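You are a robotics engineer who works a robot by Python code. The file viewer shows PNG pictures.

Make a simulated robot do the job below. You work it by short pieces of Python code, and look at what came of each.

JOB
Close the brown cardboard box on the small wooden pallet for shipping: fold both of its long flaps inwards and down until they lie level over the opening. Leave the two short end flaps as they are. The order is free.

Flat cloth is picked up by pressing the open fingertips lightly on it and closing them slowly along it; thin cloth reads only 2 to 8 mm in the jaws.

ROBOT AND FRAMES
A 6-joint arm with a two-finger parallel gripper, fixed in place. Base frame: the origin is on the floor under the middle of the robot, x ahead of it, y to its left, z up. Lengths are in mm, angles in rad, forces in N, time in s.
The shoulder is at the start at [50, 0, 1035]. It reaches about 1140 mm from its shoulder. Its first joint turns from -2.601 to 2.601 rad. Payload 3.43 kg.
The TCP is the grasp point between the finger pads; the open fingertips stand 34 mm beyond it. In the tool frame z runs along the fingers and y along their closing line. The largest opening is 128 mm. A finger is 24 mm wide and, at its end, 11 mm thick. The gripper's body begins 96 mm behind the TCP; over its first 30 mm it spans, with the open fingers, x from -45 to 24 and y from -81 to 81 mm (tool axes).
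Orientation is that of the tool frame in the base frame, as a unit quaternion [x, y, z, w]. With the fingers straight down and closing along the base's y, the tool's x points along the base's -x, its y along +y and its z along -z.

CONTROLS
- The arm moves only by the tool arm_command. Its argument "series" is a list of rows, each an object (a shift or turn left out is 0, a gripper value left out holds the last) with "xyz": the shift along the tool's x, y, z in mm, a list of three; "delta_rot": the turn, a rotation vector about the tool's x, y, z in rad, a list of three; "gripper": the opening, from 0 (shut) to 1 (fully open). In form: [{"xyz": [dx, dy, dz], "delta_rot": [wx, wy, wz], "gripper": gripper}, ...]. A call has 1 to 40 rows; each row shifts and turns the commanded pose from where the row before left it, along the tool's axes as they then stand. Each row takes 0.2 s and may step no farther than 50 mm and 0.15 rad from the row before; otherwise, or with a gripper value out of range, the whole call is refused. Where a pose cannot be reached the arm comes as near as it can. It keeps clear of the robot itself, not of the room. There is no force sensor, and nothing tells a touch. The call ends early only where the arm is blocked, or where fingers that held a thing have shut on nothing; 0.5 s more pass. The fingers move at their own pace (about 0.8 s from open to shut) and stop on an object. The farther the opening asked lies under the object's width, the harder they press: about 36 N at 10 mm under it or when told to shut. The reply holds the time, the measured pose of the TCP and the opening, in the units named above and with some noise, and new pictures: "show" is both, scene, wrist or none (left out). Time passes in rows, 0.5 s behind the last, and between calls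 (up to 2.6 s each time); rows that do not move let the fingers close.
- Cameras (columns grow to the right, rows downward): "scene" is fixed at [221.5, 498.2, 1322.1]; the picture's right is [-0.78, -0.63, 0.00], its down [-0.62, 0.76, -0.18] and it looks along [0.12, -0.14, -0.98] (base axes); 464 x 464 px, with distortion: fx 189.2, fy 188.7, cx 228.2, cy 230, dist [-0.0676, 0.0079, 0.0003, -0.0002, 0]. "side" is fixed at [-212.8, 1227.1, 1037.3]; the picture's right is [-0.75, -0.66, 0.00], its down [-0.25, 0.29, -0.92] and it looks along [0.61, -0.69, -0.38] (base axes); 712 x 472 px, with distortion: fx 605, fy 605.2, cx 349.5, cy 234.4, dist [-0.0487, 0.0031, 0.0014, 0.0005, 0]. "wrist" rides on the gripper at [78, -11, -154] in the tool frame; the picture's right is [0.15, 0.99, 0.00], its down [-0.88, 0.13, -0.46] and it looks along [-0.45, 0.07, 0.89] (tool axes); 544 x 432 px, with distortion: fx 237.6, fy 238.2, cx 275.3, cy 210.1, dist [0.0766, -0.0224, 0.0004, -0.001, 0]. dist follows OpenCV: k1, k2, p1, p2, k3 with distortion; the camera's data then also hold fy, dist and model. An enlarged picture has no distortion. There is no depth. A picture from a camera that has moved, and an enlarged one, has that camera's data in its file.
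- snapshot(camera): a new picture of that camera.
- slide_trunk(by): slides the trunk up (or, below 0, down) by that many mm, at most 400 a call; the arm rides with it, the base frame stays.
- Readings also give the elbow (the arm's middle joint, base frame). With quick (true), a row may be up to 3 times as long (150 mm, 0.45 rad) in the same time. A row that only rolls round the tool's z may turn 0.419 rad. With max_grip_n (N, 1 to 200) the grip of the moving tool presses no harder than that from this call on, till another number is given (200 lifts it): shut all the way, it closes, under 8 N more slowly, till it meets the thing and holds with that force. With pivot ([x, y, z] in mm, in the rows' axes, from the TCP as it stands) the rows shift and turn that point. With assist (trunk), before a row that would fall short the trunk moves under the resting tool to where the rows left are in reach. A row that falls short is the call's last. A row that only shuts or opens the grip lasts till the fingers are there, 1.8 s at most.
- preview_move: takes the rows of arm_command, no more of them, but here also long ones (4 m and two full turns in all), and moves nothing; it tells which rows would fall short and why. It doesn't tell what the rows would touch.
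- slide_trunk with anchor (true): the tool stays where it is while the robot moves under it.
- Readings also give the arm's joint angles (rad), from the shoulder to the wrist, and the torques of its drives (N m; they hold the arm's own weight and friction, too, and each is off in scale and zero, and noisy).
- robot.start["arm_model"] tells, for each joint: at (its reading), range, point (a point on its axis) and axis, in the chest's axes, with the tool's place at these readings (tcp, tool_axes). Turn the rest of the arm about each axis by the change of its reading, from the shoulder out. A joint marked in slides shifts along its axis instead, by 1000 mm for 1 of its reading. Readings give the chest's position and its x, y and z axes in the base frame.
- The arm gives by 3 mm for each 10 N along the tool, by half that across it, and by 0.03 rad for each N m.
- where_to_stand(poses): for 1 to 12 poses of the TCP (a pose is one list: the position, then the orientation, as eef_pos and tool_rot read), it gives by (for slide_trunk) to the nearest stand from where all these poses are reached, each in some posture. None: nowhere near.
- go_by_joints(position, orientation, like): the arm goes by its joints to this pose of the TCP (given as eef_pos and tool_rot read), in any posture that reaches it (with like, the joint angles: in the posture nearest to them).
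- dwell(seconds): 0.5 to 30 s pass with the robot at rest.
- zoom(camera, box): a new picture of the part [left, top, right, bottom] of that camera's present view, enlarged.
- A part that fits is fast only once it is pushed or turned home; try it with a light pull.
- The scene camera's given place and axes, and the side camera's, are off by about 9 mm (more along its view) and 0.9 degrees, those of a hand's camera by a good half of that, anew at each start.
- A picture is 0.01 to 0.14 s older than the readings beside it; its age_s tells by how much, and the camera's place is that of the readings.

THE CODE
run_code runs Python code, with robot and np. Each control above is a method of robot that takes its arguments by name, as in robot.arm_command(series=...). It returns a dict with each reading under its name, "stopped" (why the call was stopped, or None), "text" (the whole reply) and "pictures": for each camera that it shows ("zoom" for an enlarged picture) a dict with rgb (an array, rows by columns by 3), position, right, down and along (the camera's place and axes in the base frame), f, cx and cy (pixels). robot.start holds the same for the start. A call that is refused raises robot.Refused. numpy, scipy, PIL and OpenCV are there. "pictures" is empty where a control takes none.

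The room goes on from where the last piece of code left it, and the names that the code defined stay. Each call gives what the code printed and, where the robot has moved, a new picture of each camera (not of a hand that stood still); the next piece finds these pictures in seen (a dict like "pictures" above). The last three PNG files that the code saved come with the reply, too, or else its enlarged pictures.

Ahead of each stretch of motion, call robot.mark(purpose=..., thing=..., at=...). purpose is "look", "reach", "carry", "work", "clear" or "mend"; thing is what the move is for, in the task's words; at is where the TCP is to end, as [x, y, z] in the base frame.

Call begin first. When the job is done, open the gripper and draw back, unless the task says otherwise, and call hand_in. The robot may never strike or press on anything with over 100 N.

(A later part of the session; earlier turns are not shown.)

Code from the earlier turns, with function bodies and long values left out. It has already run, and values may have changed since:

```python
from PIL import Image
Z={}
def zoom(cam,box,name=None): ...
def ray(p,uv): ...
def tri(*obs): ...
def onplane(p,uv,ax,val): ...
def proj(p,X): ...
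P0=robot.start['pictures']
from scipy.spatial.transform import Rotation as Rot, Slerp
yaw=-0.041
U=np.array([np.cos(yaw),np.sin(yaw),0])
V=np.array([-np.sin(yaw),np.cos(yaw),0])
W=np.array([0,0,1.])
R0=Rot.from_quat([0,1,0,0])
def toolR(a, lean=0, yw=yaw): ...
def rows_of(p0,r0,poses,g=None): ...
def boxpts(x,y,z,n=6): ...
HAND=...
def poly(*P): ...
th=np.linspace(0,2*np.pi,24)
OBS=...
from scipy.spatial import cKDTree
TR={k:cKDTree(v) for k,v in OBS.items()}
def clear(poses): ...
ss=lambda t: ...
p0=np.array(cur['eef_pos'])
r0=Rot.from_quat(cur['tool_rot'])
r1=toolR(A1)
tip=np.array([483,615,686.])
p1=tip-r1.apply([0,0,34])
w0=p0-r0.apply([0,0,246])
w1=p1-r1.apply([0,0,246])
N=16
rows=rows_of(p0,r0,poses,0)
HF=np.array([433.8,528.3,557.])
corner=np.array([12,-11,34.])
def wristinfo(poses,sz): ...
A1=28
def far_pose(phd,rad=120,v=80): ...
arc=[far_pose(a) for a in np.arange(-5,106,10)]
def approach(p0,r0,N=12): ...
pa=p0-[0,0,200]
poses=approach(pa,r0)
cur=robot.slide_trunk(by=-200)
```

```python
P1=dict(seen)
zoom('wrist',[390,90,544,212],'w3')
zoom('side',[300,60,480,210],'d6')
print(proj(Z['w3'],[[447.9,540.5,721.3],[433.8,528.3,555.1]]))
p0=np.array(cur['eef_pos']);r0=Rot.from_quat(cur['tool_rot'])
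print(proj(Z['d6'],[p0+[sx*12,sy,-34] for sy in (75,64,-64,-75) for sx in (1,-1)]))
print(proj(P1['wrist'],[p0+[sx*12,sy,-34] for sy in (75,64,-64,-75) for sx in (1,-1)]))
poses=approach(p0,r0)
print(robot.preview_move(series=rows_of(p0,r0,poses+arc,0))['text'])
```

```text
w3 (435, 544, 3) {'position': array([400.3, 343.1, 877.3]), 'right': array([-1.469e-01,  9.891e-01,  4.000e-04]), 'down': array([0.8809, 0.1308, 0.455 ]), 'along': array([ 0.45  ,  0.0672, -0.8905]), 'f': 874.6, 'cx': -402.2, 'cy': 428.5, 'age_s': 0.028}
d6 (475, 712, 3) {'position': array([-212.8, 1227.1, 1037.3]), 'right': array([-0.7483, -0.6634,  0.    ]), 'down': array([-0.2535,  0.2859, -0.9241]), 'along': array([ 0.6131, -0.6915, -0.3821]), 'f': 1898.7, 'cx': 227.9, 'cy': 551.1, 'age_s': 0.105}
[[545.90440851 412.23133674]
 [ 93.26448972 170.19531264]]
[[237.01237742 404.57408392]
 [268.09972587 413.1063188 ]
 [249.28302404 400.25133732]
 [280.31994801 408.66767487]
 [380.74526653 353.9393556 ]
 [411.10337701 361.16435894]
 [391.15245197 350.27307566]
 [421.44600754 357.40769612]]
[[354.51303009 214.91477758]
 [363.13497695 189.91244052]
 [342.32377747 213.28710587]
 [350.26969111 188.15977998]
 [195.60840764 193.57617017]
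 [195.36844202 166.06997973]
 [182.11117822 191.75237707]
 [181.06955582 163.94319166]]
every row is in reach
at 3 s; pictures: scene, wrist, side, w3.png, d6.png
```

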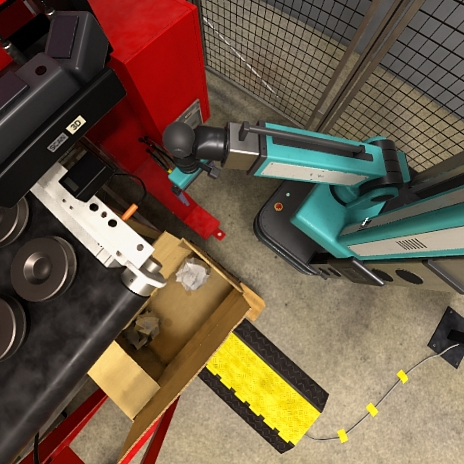

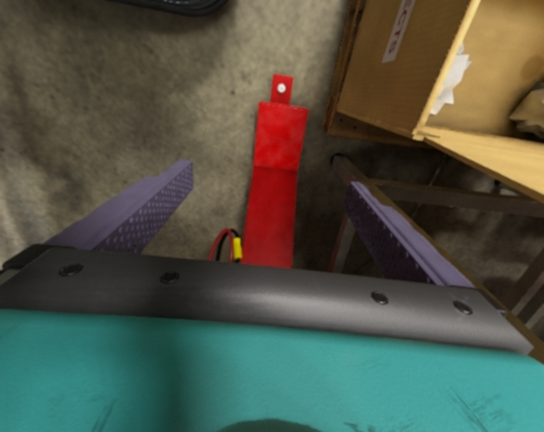

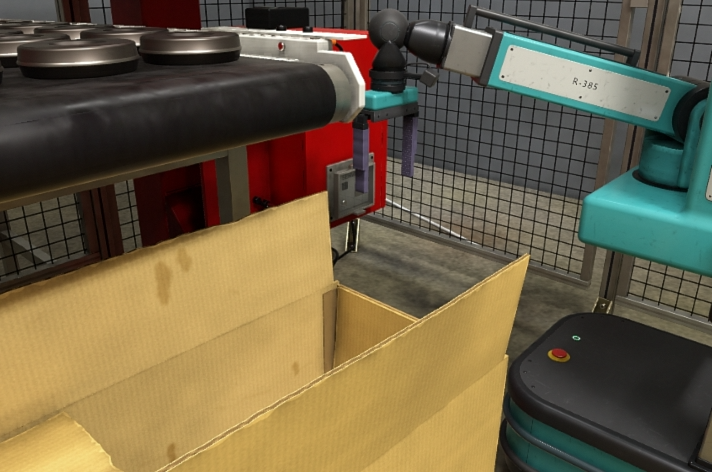

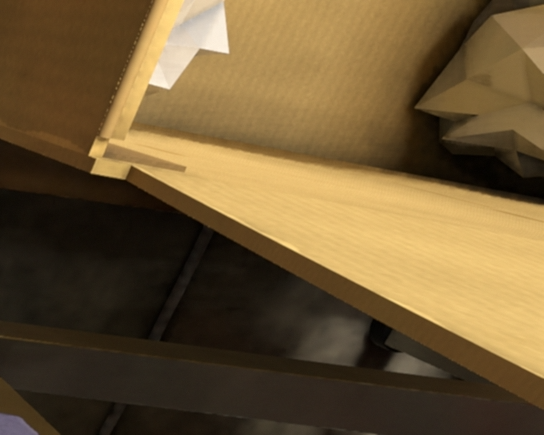

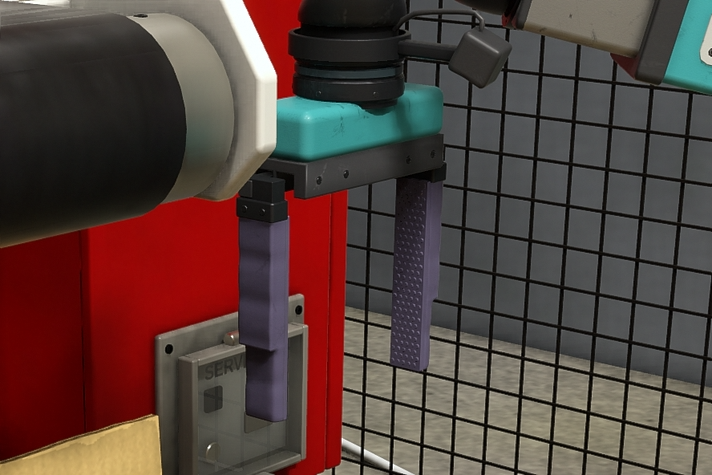

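```python
HF=np.array([439.,530.,561.])
poses=approach(p0,r0)
print(clear(poses))
cmd=[p0,r0]
def go(poses,g=0,**kw):
    global cur,cmd
    cur=robot.arm_command(series=rows_of(cmd[0],cmd[1],poses,g),**kw)
    cmd=list(poses[-1])
    print(cur['text']);print('aim',cmd[0].round(1),cmd[1].as_quat().round(4),'stopped',cur['stopped'])
go(poses)
zoom('side',[260,110,440,310],'d7')
zoom('scene',[120,180,220,280],'s9')
```

```text
{'cable': (29, 'body', 11), 'plate': (136, 'body', 11), 'cheek': (56, 'body', 11), 'knob': (96, 'body', 11), 'roller': (110, 'body', 11), 'leg': (67, 'body', 11)}
t: 5.7
eef_pos: [489.3, 584.4, 700.7]
tool_rot: [-0.008, 0.858, 0.514, -0.003]
gripper_width: 0.0
joint angles: [-0.695, 1.536, 0.0, 0.056, 0.988, -0.965, 0.326]
joint torques: [-2.41, 16.35, -1.82, -1.81, 0.94, 0.46, -0.28]
elbow: [414.9, 307.6, 819.6]
joints allow a turn about the tool's z of: [2.618, -3.316]
trunk travel left (down, up): [-310.0, 400.0]
chest position: [-0.6, 0.3, 837.4]
chest axes: [[1.0, -0.0002, 0.0001], [0.0002, 1.0, -0.0001], [-0.0001, 0.0001, 1.0]]
aim [488.7 583.9 701.8] [-0.0081  0.8571  0.515  -0.0049] stopped None
d7 (475, 712, 3) {'position': array([-212.8, 1227.1, 1037.3]), 'right': array([-0.7483, -0.6634,  0.    ]), 'down': array([-0.2535,  0.2859, -0.9241]), 'along': array([ 0.6131, -0.6915, -0.3821]), 'f': 1432.0, 'cx': 354.8, 'cy': 295.6, 'age_s': 0.073}
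s9 (464, 464, 3) {'position': array([ 221.5,  498.2, 1322.1]), 'right': array([-0.7774, -0.629 ,  0.    ]), 'down': array([-0.6182,  0.764 , -0.1849]), 'along': array([ 0.1163, -0.1437, -0.9828]), 'f': 852.2, 'cx': 500.6, 'cy': 231.9, 'age_s': 0.061}
at 6 s; pictures: scene, wrist, side, d7.png, s9.png
```

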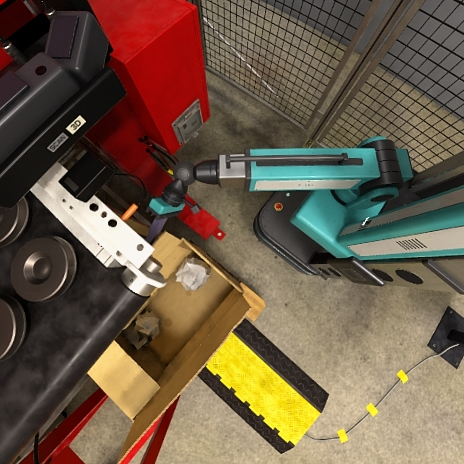

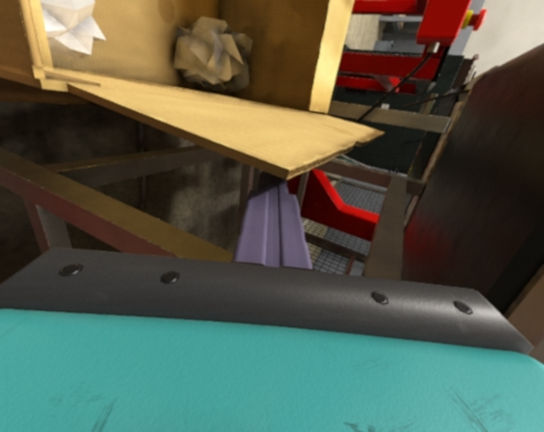

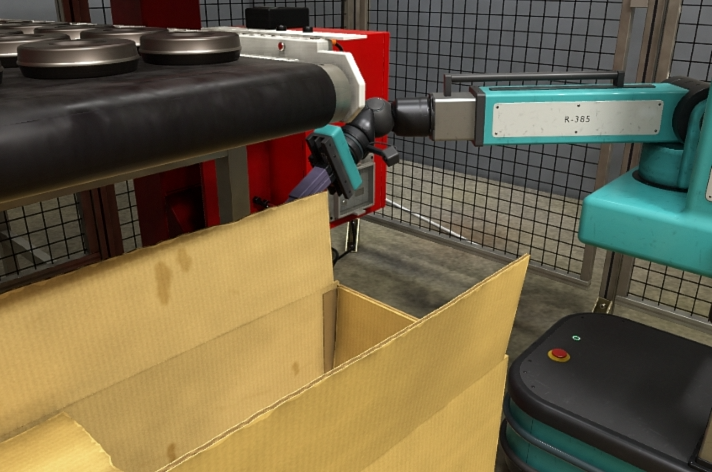

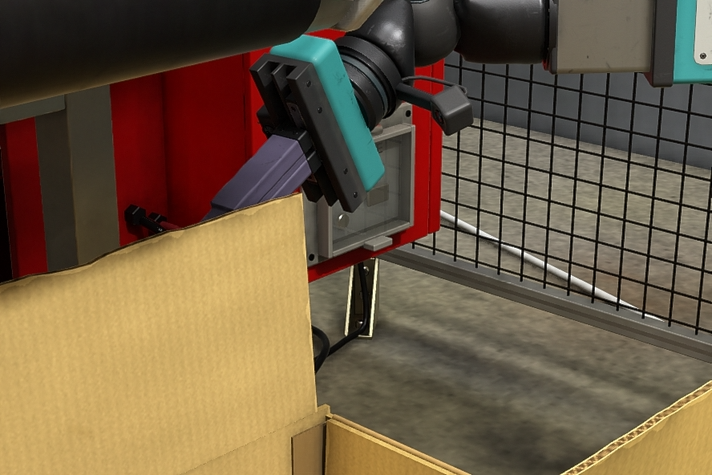

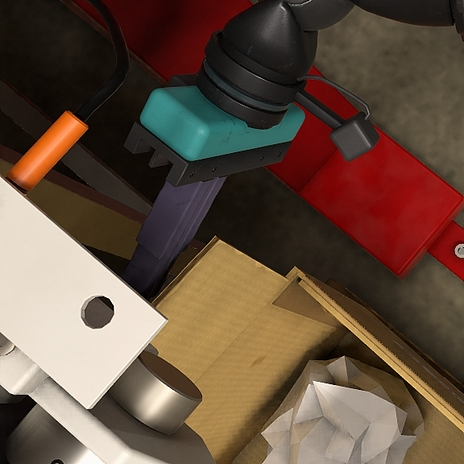

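```python
P2=dict(seen)
print('A',tri((P2['wrist'],(287,176)),(Z['w1'],(231,334)),(Z['d1'],(253,50))))
print('B',tri((P2['wrist'],(41,86)),(Z['w3'],(93,168)),(Z['w1'],(130,270))))
robot.mark(purpose='work',thing='long flap on the conveyor side',at=far_pose(90)[0].round().tolist())
poses=[far_pose(a) for a in (-12,-7,-1,6,13,20,27,34,41,47,52,55)]
print(clear(poses),wristinfo(poses,837))
go(poses)
zoom('side',[270,170,470,370],'d8')
zoom('scene',[70,215,290,464],'s10')
```

```text
A (array([447.3, 539.9, 722.4]), [1.5, 0.9, 1.1])
B (array([433.2, 524.9, 562.9]), [3.8, 1.5, 2.5])
{'cable': (28, 'body', 0), 'plate': (130, 'body', 3), 'cheek': (45, 'body', 7), 'knob': (54, 'body', 5), 'roller': (78, 'body', 8), 'leg': (72, 'body', 0)} [(571, -2, 55), (563, -2, 55), (554, -2, 54), (548, -2, 55), (543, -2, 55), (539, -2, 56), (536, -2, 56), (534, -3, 57), (533, -3, 58), (533, -4, 58), (534, -4, 58), (535, -4, 59)]
t: 8.4
eef_pos: [363.0, 593.9, 658.8]
tool_rot: [-0.097, 0.878, 0.466, -0.048]
gripper_width: 0.0
joint angles: [-0.838, 1.494, 0.0, 0.014, 0.913, -1.018, 0.307]
joint torques: [-2.52, 15.09, -1.84, -2.42, 0.86, 0.32, -0.38]
elbow: [339.8, 321.6, 801.4]
joints allow a turn about the tool's z of: [2.618, -3.316]
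trunk travel left (down, up): [-310.0, 400.0]
chest position: [-0.6, 0.4, 837.4]
chest axes: [[1.0, -0.0001, 0.0002], [0.0001, 1.0, -0.0001], [-0.0002, 0.0001, 1.0]]
aim [362.3 595.  660.4] [-0.0972  0.8775  0.4668 -0.0517] stopped None
d8 (475, 712, 3) {'position': array([-212.8, 1227.1, 1037.3]), 'right': array([-0.7483, -0.6634,  0.    ]), 'down': array([-0.2535,  0.2859, -0.9241]), 'along': array([ 0.6131, -0.6915, -0.3821]), 'f': 1432.0, 'cx': 307.2, 'cy': 152.7, 'age_s': 0.085}
s10 (464, 464, 3) {'position': array([ 221.5,  498.2, 1322.1]), 'right': array([-0.7774, -0.629 ,  0.    ]), 'down': array([-0.6182,  0.764 , -0.1849]), 'along': array([ 0.1163, -0.1437, -0.9828]), 'f': 308.0, 'cx': 323.4, 'cy': 25.7, 'age_s': 0.073}
at 8 s; pictures: scene, wrist, side, d8.png, s10.png
```

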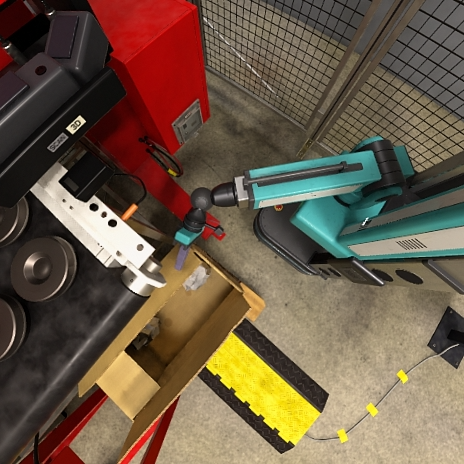

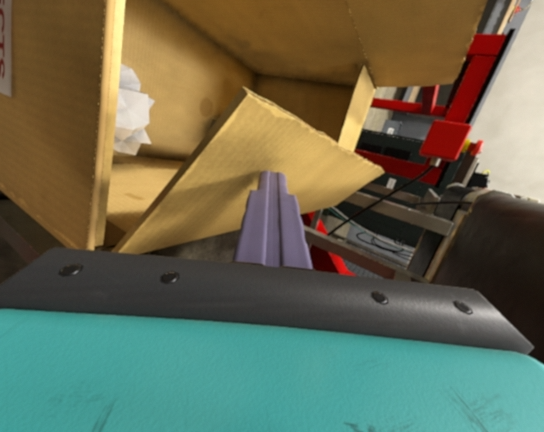

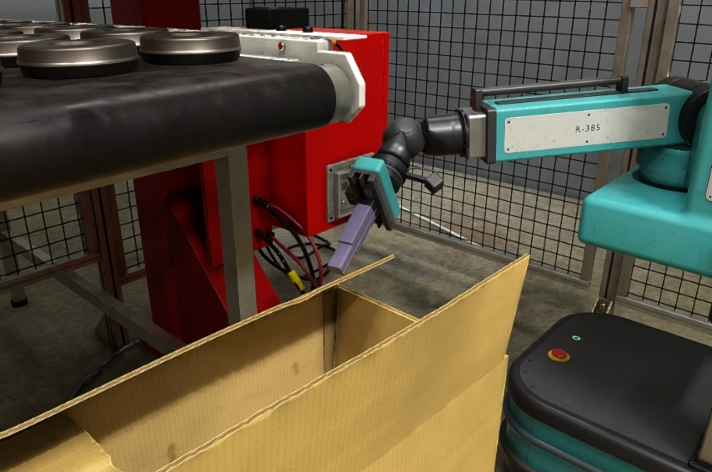

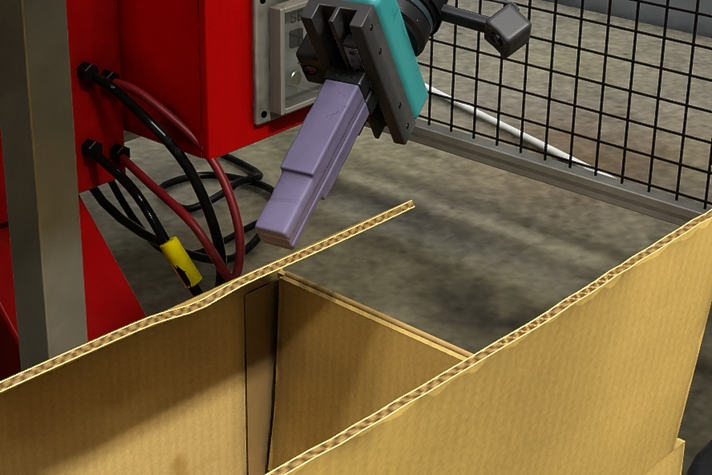

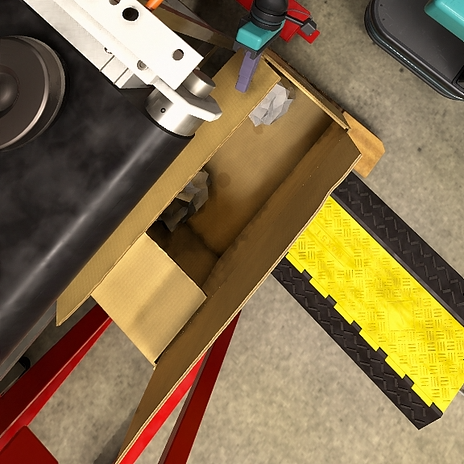

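```python
P3=dict(seen);cur3=cur
print('A',tri((P3['wrist'],(246,90)),(Z['d8'],(412,205)),(Z['s10'],(281,78))))
zoom('side',[310,235,430,325],'d9')
zoom('scene',[160,225,230,295],'s11')
zoom('wrist',[200,70,350,200],'w4')
p=np.array(cur['eef_pos']);r=Rot.from_quat(cur['tool_rot'])
T=[[12,-11,34],[12,11,34],[-12,11,34],[-12,-11,34]]
for n in ('d9','s11','w4'): print(n,proj(Z[n],p+r.apply(T)).round(1).tolist())
print(p+r.apply(T))
```

```text
A (array([299. , 546.5, 649.8]), [1.1, 0.4, 0.9])
d9 (475, 712, 3) {'position': array([-212.8, 1227.1, 1037.3]), 'right': array([-0.7483, -0.6634,  0.    ]), 'down': array([-0.2535,  0.2859, -0.9241]), 'along': array([ 0.6131, -0.6915, -0.3821]), 'f': 3188.8, 'cx': 247.8, 'cy': -3.2, 'age_s': 0.085}
s11 (464, 464, 3) {'position': array([ 221.5,  498.2, 1322.1]), 'right': array([-0.7774, -0.629 ,  0.    ]), 'down': array([-0.6182,  0.764 , -0.1849]), 'along': array([ 0.1163, -0.1437, -0.9828]), 'f': 1231.5, 'cx': 451.7, 'cy': 32.5, 'age_s': 0.073}
w4 (435, 544, 3) {'position': array([315.7, 447.1, 734.5]), 'right': array([-0.2662,  0.5069,  0.8199]), 'down': array([ 0.9241, -0.1078,  0.3667]), 'along': array([ 0.2742,  0.8553, -0.4398]), 'f': 815.6, 'cx': 272.7, 'cy': 469.3, 'age_s': 0.042}
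d9 [[209.2, 198.6], [187.7, 157.7], [115.5, 139.8], [138.1, 180.5]]
s11 [[143.8, 283.3], [124.3, 305.0], [85.2, 284.5], [105.7, 263.5]]
w4 [[233.2, 355.6], [323.4, 368.2], [307.1, 456.2], [221.5, 445.0]]
[[346.72208335 612.81645937 630.54761966]
 [343.9582887  624.84513645 648.759494  ]
 [367.39592579 630.00804369 648.90631426]
 [370.15972045 617.9793666  630.69443993]]
at 8 s; pictures: d9.png, s11.png, w4.png
```

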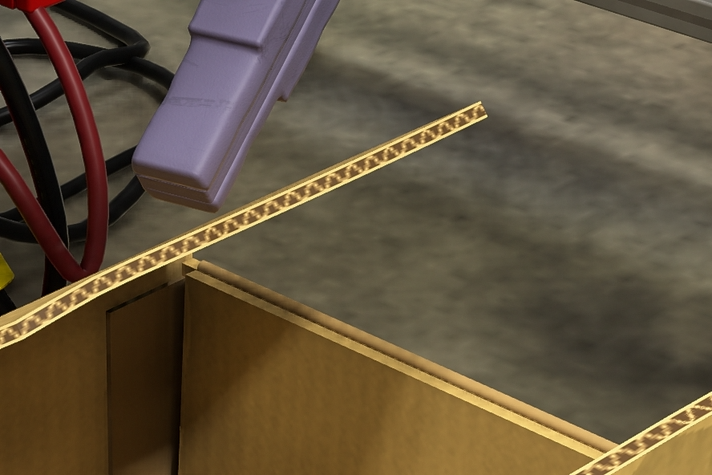

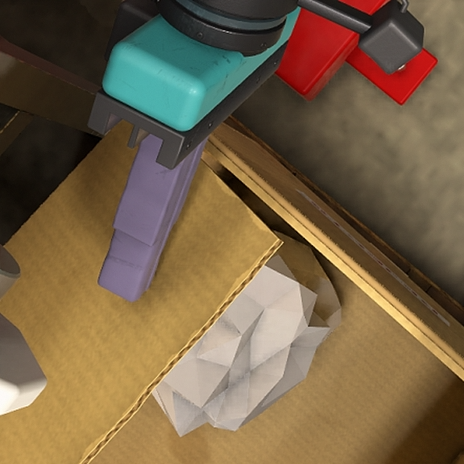

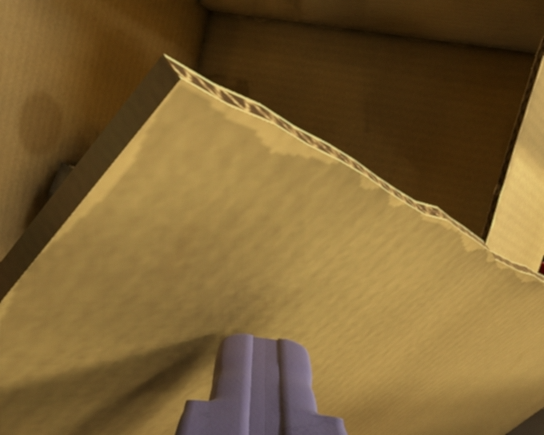

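```python
poses=[far_pose(a) for a in (58,63,69,75,81,86,89,91)]
print(clear(poses),wristinfo(poses,837))
go(poses)
zoom('side',[310,260,430,350],'d10')
zoom('side',[0,300,260,472],'d11')
zoom('scene',[70,215,290,464],'s12')
```

```text
{'cable': (88, 'wrist', 7), 'plate': (147, 'body', 0), 'cheek': (57, 'body', 0), 'knob': (72, 'body', 0), 'roller': (82, 'body', 0), 'leg': (169, 'body', 0)} [(536, -4, 59), (538, -5, 60), (542, -5, 60), (547, -6, 61), (553, -6, 62), (559, -7, 62), (563, -7, 63), (565, -7, 63)]
t: 10.5
eef_pos: [339.7, 603.3, 593.6]
tool_rot: [-0.159, 0.906, 0.387, -0.066]
gripper_width: 0.0
joint angles: [-0.895, 1.44, 0.0, 0.044, 0.766, -1.087, 0.304]
joint torques: [-2.02, 12.51, -1.56, -2.65, 0.3, 0.07, -0.35]
elbow: [339.7, 359.5, 777.5]
joints allow a turn about the tool's z of: [2.618, -3.316]
trunk travel left (down, up): [-310.0, 400.0]
chest position: [-0.7, 0.2, 837.4]
chest axes: [[1.0, -0.0001, 0.0003], [0.0001, 1.0, 0.0002], [-0.0003, -0.0002, 1.0]]
aim [339.3 603.3 593.5] [-0.16    0.9077  0.382  -0.0673] stopped None
d10 (475, 712, 3) {'position': array([-212.8, 1227.1, 1037.3]), 'right': array([-0.7483, -0.6634,  0.    ]), 'down': array([-0.2535,  0.2859, -0.9241]), 'along': array([ 0.6131, -0.6915, -0.3821]), 'f': 3185.8, 'cx': 247.9, 'cy': -134.8, 'age_s': 0.098}
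d11 (475, 712, 3) {'position': array([-212.8, 1227.1, 1037.3]), 'right': array([-0.7483, -0.6634,  0.    ]), 'down': array([-0.2535,  0.2859, -0.9241]), 'along': array([ 0.6131, -0.6915, -0.3821]), 'f': 1604.4, 'cx': 949.6, 'cy': -171.8, 'age_s': 0.098}
s12 (464, 464, 3) {'position': array([ 221.5,  498.2, 1322.1]), 'right': array([-0.7774, -0.629 ,  0.    ]), 'down': array([-0.6182,  0.764 , -0.1849]), 'along': array([ 0.1163, -0.1437, -0.9828]), 'f': 308.0, 'cx': 323.4, 'cy': 25.7, 'age_s': 0.086}
at 11 s; pictures: scene, wrist, side, d10.png, d11.png, s12.png
```

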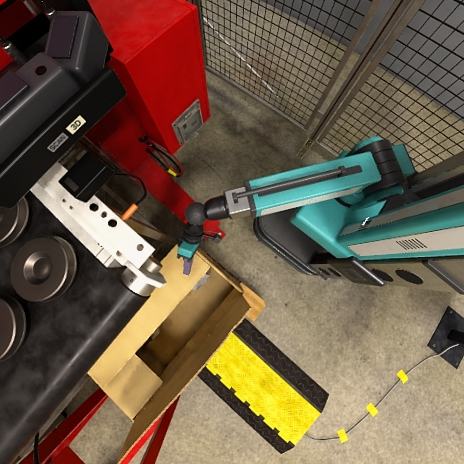

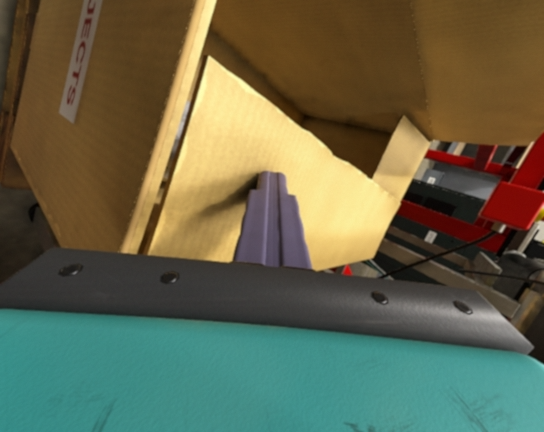

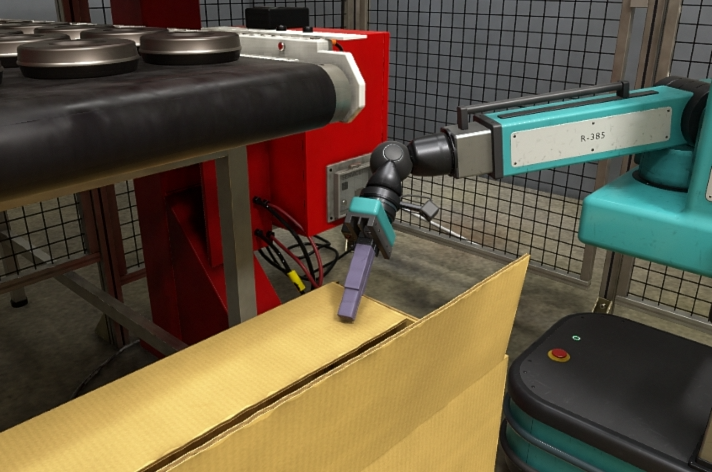

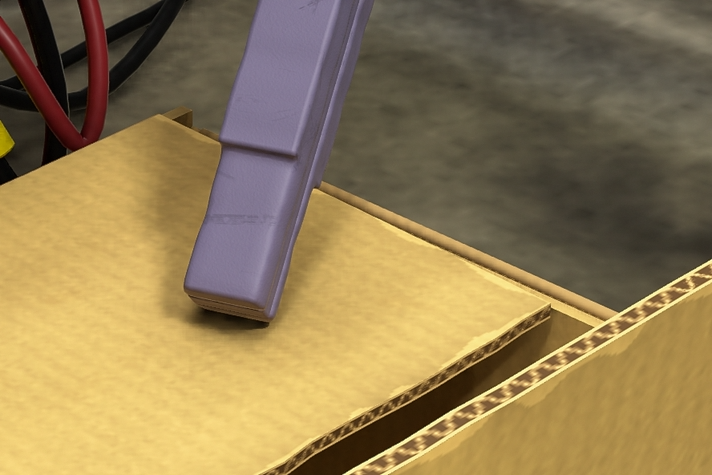

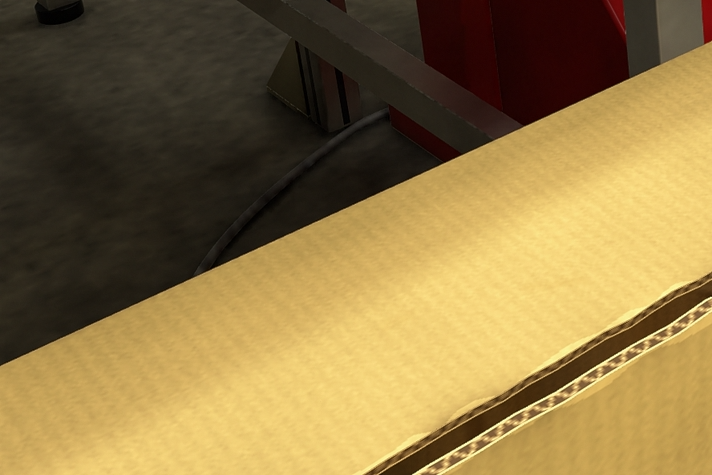

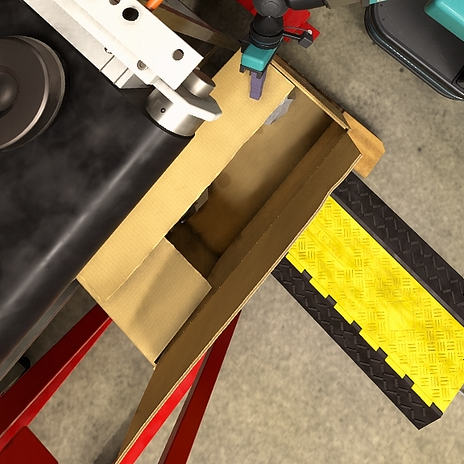

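```python
P4=dict(seen);cur4=cur
zoom('scene',[70,330,204,464],'s13')
zoom('wrist',[340,90,470,270],'w5')
zoom('wrist',[110,30,300,260],'w6')
print('A',tri((P4['wrist'],(208,56)),(Z['d10'],(550,303)),(Z['s12'],(296,86))))
print('short corner before',tri((P3['wrist'],(363,65)),(Z['s3'],(319,178))))
print('short corner now',tri((P4['wrist'],(404,115)),(Z['s12'],(211,287))))
print('box corner',tri((P4['wrist'],(431,140)),(Z['s3'],(229,301))),tri((P3['wrist'],(376,87)),(Z['s3'],(229,301))))
```

```text
s13 (464, 464, 3) {'position': array([ 221.5,  498.2, 1322.1]), 'right': array([-0.7774, -0.629 ,  0.    ]), 'down': array([-0.6182,  0.764 , -0.1849]), 'along': array([ 0.1163, -0.1437, -0.9828]), 'f': 525.8, 'cx': 518.4, 'cy': -284.2, 'age_s': 0.086}
w5 (435, 544, 3) {'position': array([308.1, 466.2, 691.3]), 'right': array([-0.3692,  0.5954,  0.7136]), 'down': array([0.9091, 0.0718, 0.4103]), 'along': array([ 0.193 ,  0.8002, -0.5677]), 'f': 585.8, 'cx': -37.8, 'cy': 289.3, 'age_s': 0.021}
w6 (435, 544, 3) {'position': array([308.1, 466.2, 691.3]), 'right': array([-0.3692,  0.5954,  0.7136]), 'down': array([0.9091, 0.0718, 0.4103]), 'along': array([ 0.193 ,  0.8002, -0.5677]), 'f': 463.0, 'cx': 403.7, 'cy': 338.5, 'age_s': 0.021}
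A (array([270.4, 545.7, 552.6]), [0.8, 0.3, 0.9])
short corner before (array([ 129.3, 1014.6,  548.3]), [3.1, 3.1])
short corner now (array([ 130.7, 1017.5,  514. ]), [2.8, 2.8])
box corner (array([ 125. , 1181.4,  549.4]), [3.1, 3.1]) (array([ 123.2, 1181.9,  547.9]), [4.9, 4.9])
at 11 s; pictures: s13.png, w5.png, w6.png
```

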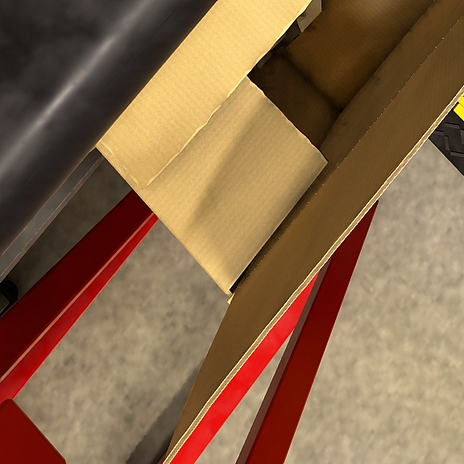

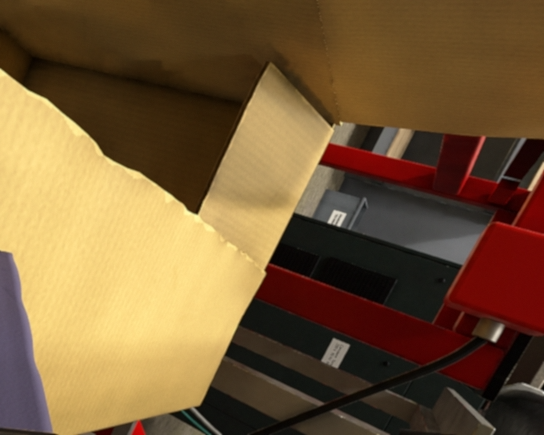

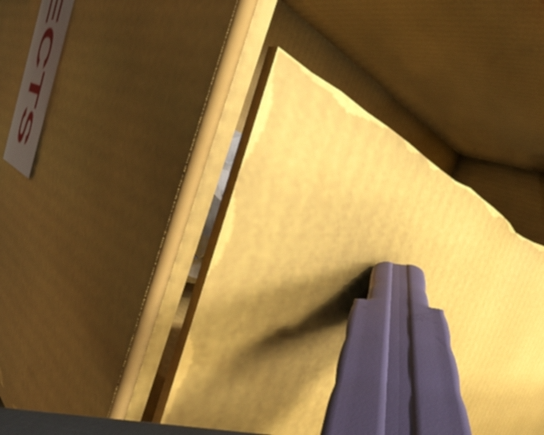

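```python
from scipy.interpolate import CubicSpline
HN=np.array([110.,543.,560.5])
TC=np.array(T,float)
RN=toolR(65,10)
def near_pose(phd,rad=118,v=220):
    ph=np.radians(phd);e=np.sin(ph)*U+np.cos(ph)*W;n=-np.cos(ph)*U+np.sin(ph)*W
    c=RN.apply(TC);low=RN.apply([0,-11,34])
    return HN+V*(v-low@V)+e*(rad-low@e)+n*(3-(c@n).min()),RN
tip0=cmd[0]+cmd[1].apply([0,0,34]);pe=near_pose(-17)[0];tipe=pe+RN.apply([0,0,34])
K=np.array([tip0,[305,630,618],[225,660,708],[140,712,768],[72,752,762],tipe])
s=np.r_[0,np.cumsum(np.linalg.norm(np.diff(K,axis=0),axis=1))];sp=CubicSpline(s,K,bc_type='natural');L=s[-1]
sl=Slerp([0,1],Rot.concatenate([cmd[1],RN]))
def trans(d):
    r=sl(float(ss(d/(0.85*L))));return sp(d)-r.apply([0,0,34]),r
full=[trans(d) for d in np.linspace(0,L,30)]
print(L,tip0,tipe,RN.apply([0,0,1]));print(clear(full));print(wristinfo(full,837));print(sp(np.linspace(0,L,20)).round())
narc=[near_pose(a) for a in np.arange(-17,95,11)]
print(clear(narc));print(wristinfo(narc,837))
print(robot.preview_move(series=rows_of(cmd[0],cmd[1],full[1::2]+narc,0))['text'])
```

```text
466.1700613159627 [330.99263721 626.18313753 569.77015633] [ 68.8189362  774.85218073 673.23142809] [ 0.17456893  0.41581238 -0.89253894]
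{'cable': (72, 'wrist', 4), 'plate': (60, 'wrist', 10), 'cheek': (2, 'body', 8), 'knob': (3, 'body', 6), 'roller': (11, 'body', 8), 'leg': (174, 'wrist', 0)}
[(565, -7, 63), (559, -6, 63), (554, -4, 64), (548, -3, 64), (543, -1, 64), (538, 1, 64), (535, 2, 65), (532, 4, 65), (531, 5, 65), (532, 7, 66), (534, 9, 67), (538, 10, 68), (544, 11, 69), (551, 13, 70), (560, 14, 72), (570, 15, 73), (581, 16, 75), (592, 16, 76), (604, 17, 77), (616, 17, 79), (628, 17, 80), (639, 17, 80), (649, 16, 81), (657, 16, 81), (662, 15, 80), (664, 14, 79), (665, 12, 78), (665, 11, 77), (665, 9, 75), (665, 7, 73)]
[[331. 626. 570.]
 [320. 627. 592.]
 [308. 629. 613.]
 [295. 632. 633.]
 [279. 637. 652.]
 [263. 643. 670.]
 [247. 649. 687.]
 [230. 657. 703.]
 [214. 666. 719.]
 [197. 676. 734.]
 [180. 687. 748.]
 [162. 699. 759.]
 [141. 712. 768.]
 [117. 725. 773.]
 [ 94. 738. 772.]
 [ 76. 749. 765.]
 [ 65. 758. 750.]
 [ 62. 765. 728.]
 [ 64. 770. 702.]
 [ 69. 775. 673.]]
{'cable': (231, 'wrist', 9), 'plate': (138, 'wrist', 8), 'cheek': (69, 'wrist', 9), 'knob': (102, 'wrist', 9), 'roller': (77, 'wrist', 9), 'leg': (319, 'body', 10)}
[(665, 7, 73), (664, 8, 74), (664, 8, 73), (664, 8, 73), (664, 8, 72), (664, 7, 71), (664, 5, 69), (664, 4, 68), (665, 2, 66), (666, 0, 64), (666, -2, 62)]
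every row is in reach
at 11 s; pictures: scene, wrist, side
```

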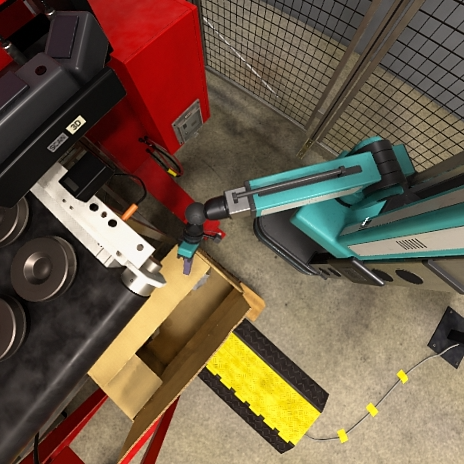

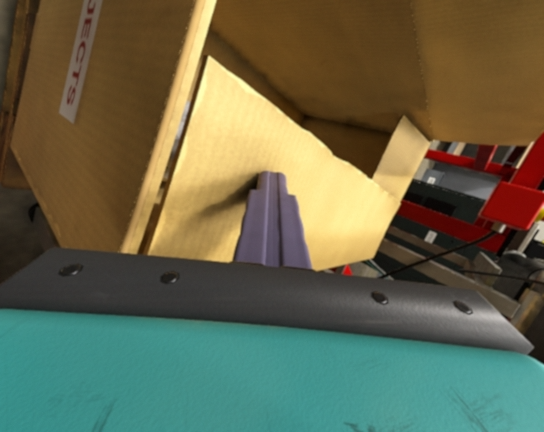

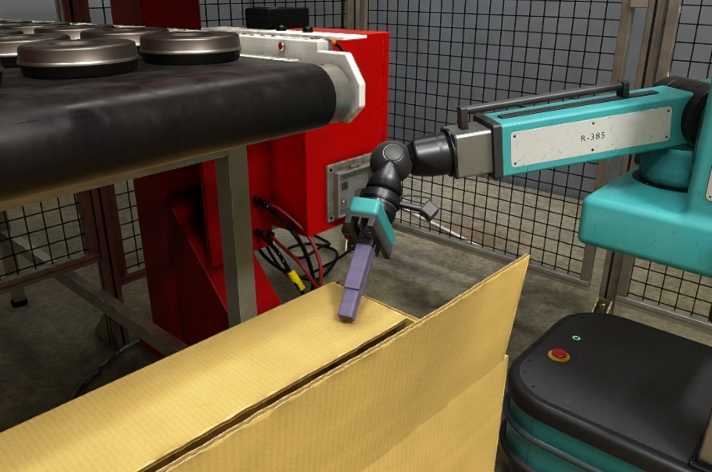

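```python
OBS['nflap']=np.array([HN+V*v+rr*(np.sin(-0.12)*U+np.cos(-0.12)*W) for v in np.arange(5,640,6) for rr in np.linspace(0,168,29)])
TR={k:cKDTree(v) for k,v in OBS.items()}
K=np.array([tip0,[305,632,594],[228,660,615],[165,695,675],[132,728,755],[72,758,760],tipe])
s=np.r_[0,np.cumsum(np.linalg.norm(np.diff(K,axis=0),axis=1))];sp=CubicSpline(s,K,bc_type='natural');L=s[-1]
def trans(d):
    r=sl(float(ss(d/(0.5*L))));return sp(d)-r.apply([0,0,34]),r
full=[trans(d) for d in np.linspace(0,L,40)]
print(L);print(clear(full));print(wristinfo(full,837));print(sp(np.linspace(0,L,20)).round().tolist())
```

```text
462.6979023566815
{'cable': (85, 'wrist', 2), 'plate': (93, 'wrist', 9), 'cheek': (8, 'body', 8), 'knob': (43, 'body', 7), 'roller': (40, 'body', 7), 'leg': (174, 'wrist', 0), 'nflap': (21, 'cam', 12)}
[(565, -7, 63), (560, -6, 63), (554, -5, 62), (548, -4, 62), (543, -4, 61), (538, -3, 60), (534, -2, 60), (532, -1, 59), (531, -1, 59), (531, 0, 59), (533, 1, 59), (537, 2, 60), (542, 3, 61), (548, 4, 63), (556, 4, 65), (563, 5, 67), (572, 6, 69), (580, 7, 71), (587, 8, 72), (594, 10, 74), (599, 11, 75), (605, 12, 76), (611, 13, 77), (617, 13, 78), (623, 14, 79), (630, 15, 79), (636, 15, 80), (642, 16, 81), (648, 16, 81), (654, 16, 81), (659, 16, 81), (663, 15, 81), (666, 15, 80), (668, 14, 80), (669, 13, 79), (668, 12, 78), (668, 11, 77), (667, 10, 76), (666, 9, 75), (665, 7, 73)]
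[[331.0, 626.0, 570.0], [314.0, 630.0, 587.0], [295.0, 635.0, 599.0], [273.0, 642.0, 606.0], [250.0, 651.0, 610.0], [227.0, 660.0, 615.0], [206.0, 670.0, 625.0], [188.0, 679.0, 640.0], [174.0, 688.0, 658.0], [163.0, 697.0, 679.0], [157.0, 705.0, 703.0], [151.0, 713.0, 726.0], [141.0, 722.0, 746.0], [124.0, 732.0, 760.0], [101.0, 744.0, 766.0], [78.0, 755.0, 763.0], [65.0, 763.0, 751.0], [61.0, 768.0, 730.0], [63.0, 772.0, 703.0], [69.0, 775.0, 673.0]]
at 11 s; pictures: none, as the robot has not moved
```

```python
print([onplane(Z['d3'],uv,1,615) for uv in [(412,390),(450,342),(448,265),(405,171)]])
print('body top',[onplane(Z['d6'],uv,1,352+81) for uv in [(300,115),(300,195)]])
HAND['body']=boxpts((-47,28),(-84,84),(-145,-96),9);HAND['wrist']=boxpts((-42,42),(-42,42),(-295,-145))
def trans(d):
    t=d/L
    r=toolR(44.36+(65-44.36)*ss((t-0.2)/0.6),10*ss((t-0.1)/0.7),yaw+0.39*(1-ss(t/0.36)))
    return sp(d)-r.apply([0,0,34]),r
K=np.array([tip0,[305,640,595],[232,703,612],[172,730,672],[135,745,755],[72,762,760],tipe])
s=np.r_[0,np.cumsum(np.linalg.norm(np.diff(K,axis=0),axis=1))];sp=CubicSpline(s,K,bc_type='natural');L=s[-1]
full=[trans(d) for d in np.linspace(0,L,40)]
print(L,(full[0][1].inv()*cmd[1]).magnitude());print(clear(full));print(wristinfo(full,837));print(sp(np.linspace(0,L,20)).round().tolist())
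```

```text
[array([333.2, 615. , 862.9]), array([311.4, 615. , 886.5]), array([312.8, 615. , 918.6]), array([337., 615., 955.])]
body top [array([439.8, 433. , 864.9]), array([439. , 433. , 822.1])]
471.0483195858188 4.30945494319454e-05
{'cable': (102, 'wrist', 1), 'plate': (132, 'wrist', 9), 'cheek': (47, 'body', 10), 'knob': (67, 'wrist', 9), 'roller': (59, 'body', 7), 'leg': (175, 'body', 0), 'nflap': (3, 'cam', 14)}
[(565, -7, 63), (561, -6, 63), (556, -6, 62), (550, -5, 60), (545, -4, 59), (541, -4, 57), (537, -4, 54), (535, -4, 52), (533, -4, 49), (533, -4, 47), (534, -3, 46), (536, -3, 45), (539, -2, 46), (543, -1, 47), (548, 0, 48), (553, 1, 50), (558, 2, 52), (564, 4, 55), (571, 5, 57), (578, 6, 60), (586, 8, 63), (594, 9, 65), (603, 11, 68), (612, 12, 70), (621, 13, 73), (630, 14, 75), (638, 15, 77), (646, 15, 78), (653, 16, 79), (659, 16, 80), (664, 16, 81), (667, 15, 81), (669, 15, 80), (670, 14, 80), (670, 13, 79), (669, 12, 78), (668, 11, 77), (667, 10, 76), (666, 9, 75), (665, 7, 73)]
[[331.0, 626.0, 570.0], [315.0, 634.0, 587.0], [297.0, 646.0, 599.0], [280.0, 661.0, 604.0], [261.0, 679.0, 606.0], [242.0, 696.0, 609.0], [222.0, 709.0, 616.0], [203.0, 719.0, 629.0], [186.0, 725.0, 647.0], [173.0, 730.0, 670.0], [165.0, 733.0, 694.0], [158.0, 737.0, 719.0], [148.0, 741.0, 741.0], [131.0, 746.0, 757.0], [106.0, 753.0, 765.0], [81.0, 759.0, 764.0], [65.0, 765.0, 752.0], [60.0, 769.0, 731.0], [62.0, 772.0, 704.0], [69.0, 775.0, 673.0]]
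at 11 s; pictures: none, as the robot has not moved
```

```python
c=boxpts((305,500),(600,625),(858,960),20);OBS['cheek']=c[(c[:,0]-305)+(c[:,2]-858)>22];TR={k:cKDTree(v) for k,v in OBS.items()}
best=None
for z2 in (625,640,655):
  for x3,z3 in ((185,700),(175,710),(195,700)):
    K=np.array([tip0,[308,638,598],[243,690,z2],[x3,722,z3],[135,745,763],[72,762,760],tipe])
    s=np.r_[0,np.cumsum(np.linalg.norm(np.diff(K,axis=0),axis=1))];sp=CubicSpline(s,K,bc_type='natural');L=s[-1]
    full=[trans(d) for d in np.linspace(0,0.75*L,30)];c=clear(full)
    m=min(v[0] for v in c.values());print(z2,x3,z3,m,c['cheek'],c['nflap'],min(w[0] for w in wristinfo(full,837)))
    if best is None or m>best[0]: best=(m,K)
K=best[1];s=np.r_[0,np.cumsum(np.linalg.norm(np.diff(K,axis=0),axis=1))];sp=CubicSpline(s,K,bc_type='natural');L=s[-1]
print(K,L,clear([trans(d) for d in np.linspace(0,L,40)]))
```

```text
625 185 700 23 (59, 'body', 8) (23, 'cam', 13) 527
625 175 710 22 (59, 'body', 8) (22, 'cam', 13) 528
625 195 700 26 (60, 'body', 8) (26, 'cam', 13) 527
640 185 700 33 (50, 'body', 9) (33, 'cam', 13) 526
640 175 710 33 (49, 'body', 8) (33, 'cam', 13) 526
640 195 700 34 (51, 'body', 9) (34, 'fing', 28) 525
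655 185 700 32 (39, 'body', 9) (34, 'fing', 27) 524
655 175 710 32 (39, 'body', 10) (34, 'fing', 28) 525
655 195 700 33 (40, 'body', 10) (34, 'fing', 28) 524
[[330.99263721 626.18313753 569.77015633]
 [308.         638.         598.        ]
 [243.         690.         640.        ]
 [195.         722.         700.        ]
 [135.         745.         763.        ]
 [ 72.         762.         760.        ]
 [ 68.8189362  774.85218073 673.23142809]] 457.83317831111697 {'cable': (101, 'wrist', 2), 'plate': (117, 'wrist', 12), 'cheek': (51, 'body', 9), 'knob': (57, 'wrist', 10), 'roller': (43, 'body', 9), 'leg': (175, 'body', 0), 'nflap': (25, 'fing', 39)}
at 11 s; pictures: none, as the robot has not moved
```

```python
poses=[trans(d) for d in (8,24,40)]
robot.mark(purpose='clear',thing='long flap on the conveyor side',at=poses[-1][0].round().tolist())
go(poses)
zoom('side',[310,260,430,350],'d12')
zoom('scene',[70,330,204,464],'s14')
```

```text
t: 11.8
eef_pos: [314.7, 616.4, 623.1]
tool_rot: [-0.135, 0.913, 0.381, -0.058]
gripper_width: 0.0
joint angles: [-0.956, 1.494, 0.0, 0.03, 0.702, -1.059, 0.447]
joint torques: [-1.83, 15.31, -1.93, -3.05, 0.83, 0.44, -0.33]
elbow: [309.5, 367.6, 803.1]
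joints allow a turn about the tool's z of: [2.443, -3.316]
trunk travel left (down, up): [-310.0, 400.0]
chest position: [-0.5, 0.4, 837.4]
chest axes: [[1.0, -0.0001, 0.0001], [0.0001, 1.0, -0.0001], [-0.0001, 0.0001, 1.0]]
aim [313.9 615.4 622.8] [-0.1337  0.912   0.3837 -0.0563] stopped None
d12 (475, 712, 3) {'position': array([-212.8, 1227.1, 1037.3]), 'right': array([-0.7483, -0.6634,  0.    ]), 'down': array([-0.2535,  0.2859, -0.9241]), 'along': array([ 0.6131, -0.6915, -0.3821]), 'f': 3185.8, 'cx': 247.9, 'cy': -134.8, 'age_s': 0.096}
s14 (464, 464, 3) {'position': array([ 221.5,  498.2, 1322.1]), 'right': array([-0.7774, -0.629 ,  0.    ]), 'down': array([-0.6182,  0.764 , -0.1849]), 'along': array([ 0.1163, -0.1437, -0.9828]), 'f': 525.8, 'cx': 518.4, 'cy': -284.2, 'age_s': 0.084}
at 12 s; pictures: scene, wrist, side, d12.png, s14.png
```

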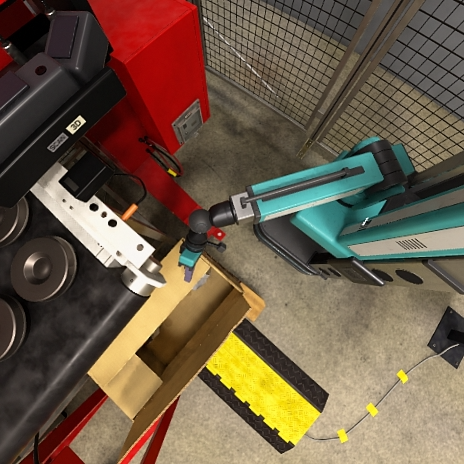

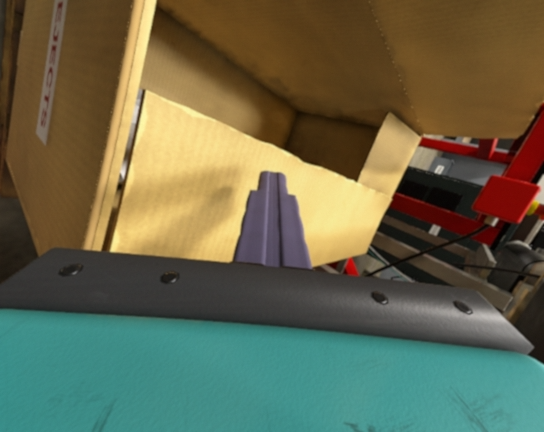

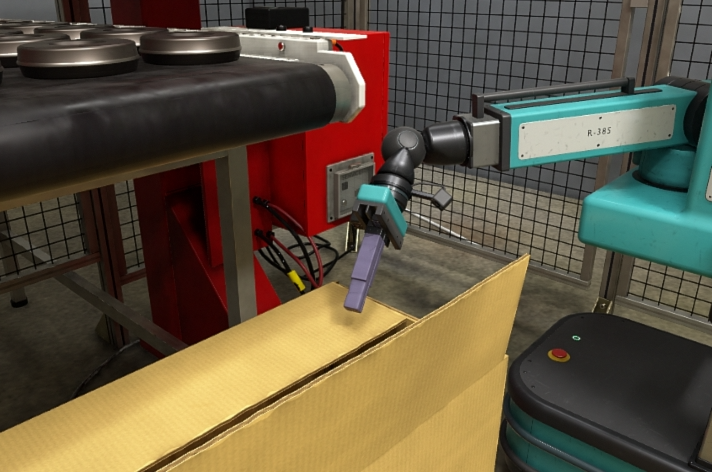

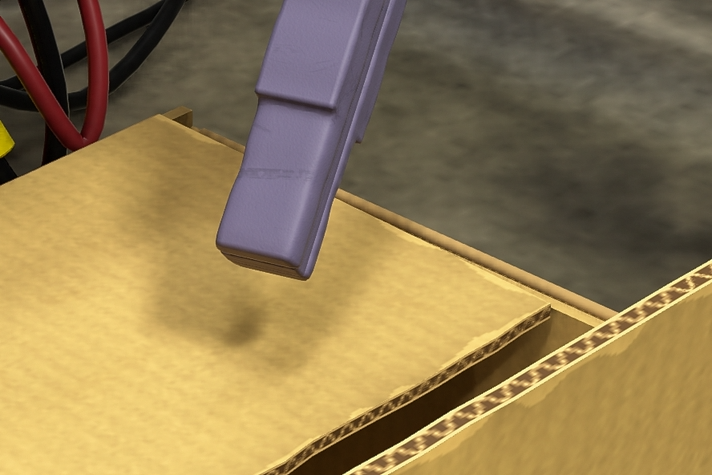

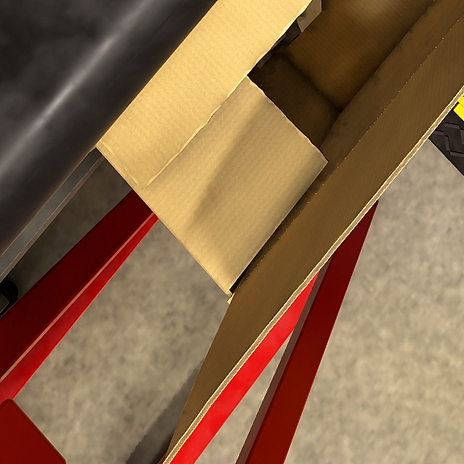

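```python
P5=dict(seen);cur5=cur
zoom('wrist',[335,95,445,215],'w7')
from scipy.optimize import least_squares
def camname(p):
    return 'scene' if abs(p['position'][2]-1322.1)<.2 else 'side' if abs(p['position'][1]-1227.1)<.2 else 'wrist'
CI={'scene':0,'side':1,'wrist':2}
def fix(p,x):
    c=x[6*CI[camname(p)]:][:6];M=np.stack([p['right'],p['down'],p['along']],1)
    M2=M@Rot.from_rotvec(c[3:]).as_matrix();q=dict(p)
    q['position']=p['position']+M@c[:3];q['right'],q['down'],q['along']=M2.T;return q
def tp(c,v): return np.array(c['eef_pos'])+Rot.from_quat(c['tool_rot']).apply(v)
c1={'eef_pos':[477.1,352.3,724.5],'tool_rot':[0,1,0,0]}
known=[(Z['d6'],(267,416),tp(c1,[0,68.5,34])),(Z['d6'],(409,366.5),tp(c1,[0,-68.5,34])),(Z['d3'],(610,236),tp(robot.start,[0,-68.5,34])),
 (Z['d9'],(175,187.5),tp(cur3,[0,0,34])),(Z['s11'],(123,286),tp(cur3,[0,0,34])),(Z['w4'],(265,337),tp(cur3,[12,0,33])),
 (Z['d10'],(228,307),tp(cur4,[0,0,34])),(Z['d12'],(262,264),tp(cur5,[0,0,34])),
 (P1['wrist'],(351,182),tp(c1,[12,64,33])),(P1['wrist'],(192,161),tp(c1,[12,-64,33]))]
pts={'A':[(Z['s2'],(124,85)),(Z['d1'],(253,50)),(Z['w1'],(231,334)),(P2['wrist'],(287,176))],
 'B':[(Z['s2'],(181,107)),(Z['d1'],(279,263)),(Z['w1'],(128,272)),(Z['w3'],(93,168)),(P2['wrist'],(41,86))],
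 'C':[(Z['s2'],(402,335)),(Z['d2'],(402,64))],'D':[(Z['s2'],(378,285)),(Z['d2'],(347,328))],
 'A55':[(Z['w4'],(181,78)),(Z['d9'],(480,102)),(Z['s11'],(280,240))],
 'A92':[(Z['w6'],(278,47)),(Z['d10'],(550,303)),(Z['s12'],(296,86)),(P5['wrist'],(146,90))],
 'Afar92':[(Z['w5'],(265,272)),(Z['s13'],(146,189))],
 'Dfar':[(Z['w5'],(336,124)),(Z['s3'],(231,299)),(P3['wrist'],(376,87))],
 'S0':[(P3['wrist'],(363,65)),(Z['s3'],(319,178))],
 'S1':[(Z['w5'],(271,63)),(Z['s13'],(328,162)),(P5['wrist'],(389,112))],
 'pl1':[(Z['s4'],(309,133)),(Z['d3'],(470,115))],'pl2':[(Z['s4'],(234,218)),(Z['d3'],(398,121))],
 'hole':[(Z['s2'],(299,95)),(P0['wrist'],(279.7,87.3)),(P1['wrist'],(281,88))]}
names=list(pts)
def res(x):
    r=[x[:18]/np.array(([6,6,9]+[0.01]*3)*2+[3.5]*3+[0.006]*3)]
    def e(p,uv,X):
        d=np.linalg.norm(X-p['position']);sg=np.hypot(1.0,p['f']*(1.0/d+(0.002 if camname(p)=='wrist' else 0)))
        return (proj(fix(p,x),X)[0]-uv)/sg
    for p,uv,X in known: r.append(e(p,uv,X))
    for i,n in enumerate(names):
        for p,uv in pts[n]: r.append(e(p,uv,x[18+3*i:21+3*i]))
    return np.concatenate(r)
sol=least_squares(res,np.r_[np.zeros(18),np.concatenate([tri(*pts[n])[0] for n in names])],x_scale='jac');CX=sol.x
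print(CX[:18].reshape(3,6).round(4),np.sqrt(np.mean(sol.fun**2)),np.abs(sol.fun).max())
PT={n:CX[18+3*i:21+3*i] for i,n in enumerate(names)}
for n in names: print(n,PT[n].round(1))
F=lambda p:fix(p,CX)
print('hinge top corner',onplane(F(Z['d12']),(160,115),1,PT['A92'][1]-6.7))
print('edge now',onplane(F(Z['s13']),(247,76),2,PT['S1'][2]))
```

```text
w7 (435, 544, 3) {'position': array([274.5, 481.8, 721.4]), 'right': array([-0.3399,  0.623 ,  0.7046]), 'down': array([0.9113, 0.0332, 0.4103]), 'along': array([ 0.2322,  0.7815, -0.579 ]), 'f': 879.4, 'cx': -141.6, 'cy': 417.1, 'age_s': 0.053}
[[-1.33670e+00 -3.29630e+00 -1.18237e+01  5.00000e-04  4.00000e-04
   6.00000e-04]
 [ 3.60700e-01 -4.55000e-02  6.30310e+00  5.80000e-03 -4.40000e-03
  -2.90000e-03]
 [ 1.90050e+00  4.70570e+00  3.39000e-01 -3.30000e-03 -3.00000e-04
   5.10000e-03]] 0.5050048435932037 1.3628041087336071
A [452.5 541.3 726.4]
B [439.8 529.2 561.1]
C [ 86.  554.4 725.6]
D [105.2 541.3 561.3]
A55 [304.3 546.2 657.2]
A92 [274.3 547.  559. ]
Afar92 [ 298.4 1161.5  563.1]
Dfar [ 128.8 1185.5  554.2]
S0 [ 132.6 1021.1  551.8]
S1 [ 133.  1023.6  516.2]
pl1 [350.9 562.6 977. ]
pl2 [350.9 609.3 976.9]
hole [408.8 366.4   6.7]
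hinge top corner [440.3 540.3 563.2]
edge now [ 292.9 1017.   516.2]
at 12 s; pictures: w7.png
```

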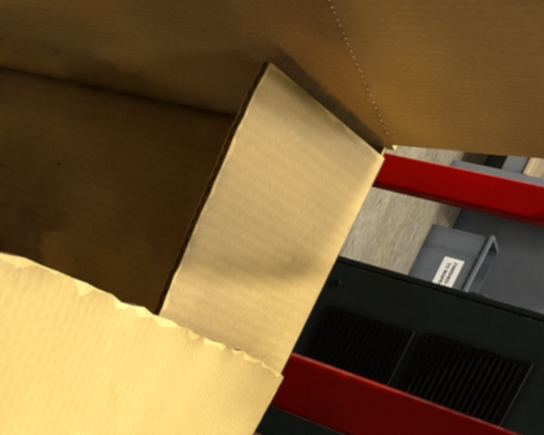

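```python
c2={'eef_pos':[489.3,584.4,700.7],'tool_rot':[-0.008,0.858,0.514,-0.003]}
def intool(c,X): return Rot.from_quat(c['tool_rot']).inv().apply(X-np.array(c['eef_pos'])).round(1)
print(intool(c2,tri((F(Z['s9']),(355,136)),(F(Z['d7']),(454,110)))[0]),intool(cur3,tri((F(Z['s11']),(392,40)),(F(Z['d8']),(506,30)))[0]),intool(c1,tri((F(Z['s8']),(321,200)),(F(Z['d6']),(480,57)))[0]))
CC=intool(cur3,tri((F(Z['s11']),(392,40)),(F(Z['d8']),(506,30)))[0])
Mc=np.array([[0.15,0.99,0],[-0.88,0.13,-0.46],[-0.45,0.07,0.89]])
CAM=CC+boxpts((-17,17),(-17,17),(-17,17),4)@Mc
from PIL import ImageDraw
def overlay(n,c,pts,out):
    im=Image.fromarray(Z[n]['rgb']);d=ImageDraw.Draw(im)
    for u,v in proj(F(Z[n]),tp(c,pts)): d.ellipse([u-1.5,v-1.5,u+1.5,v+1.5],fill='yellow')
    im.save(out)
pp=np.vstack([CC+boxpts((-17,17),(-17,17),(-17,17),2)@Mc,boxpts((-45,24),(-81,81),(-142,-96),2)])
overlay('d6',c1,pp,'o1.png');overlay('s11',cur3,pp,'o2.png');overlay('d7',c2,pp,'o3.png')
```

```text
[  82.3  -12.6 -171.7] [  81.8  -10.9 -169.5] [ -49.6 -159.4 -150.7]
at 12 s; pictures: o1.png, o2.png, o3.png
```

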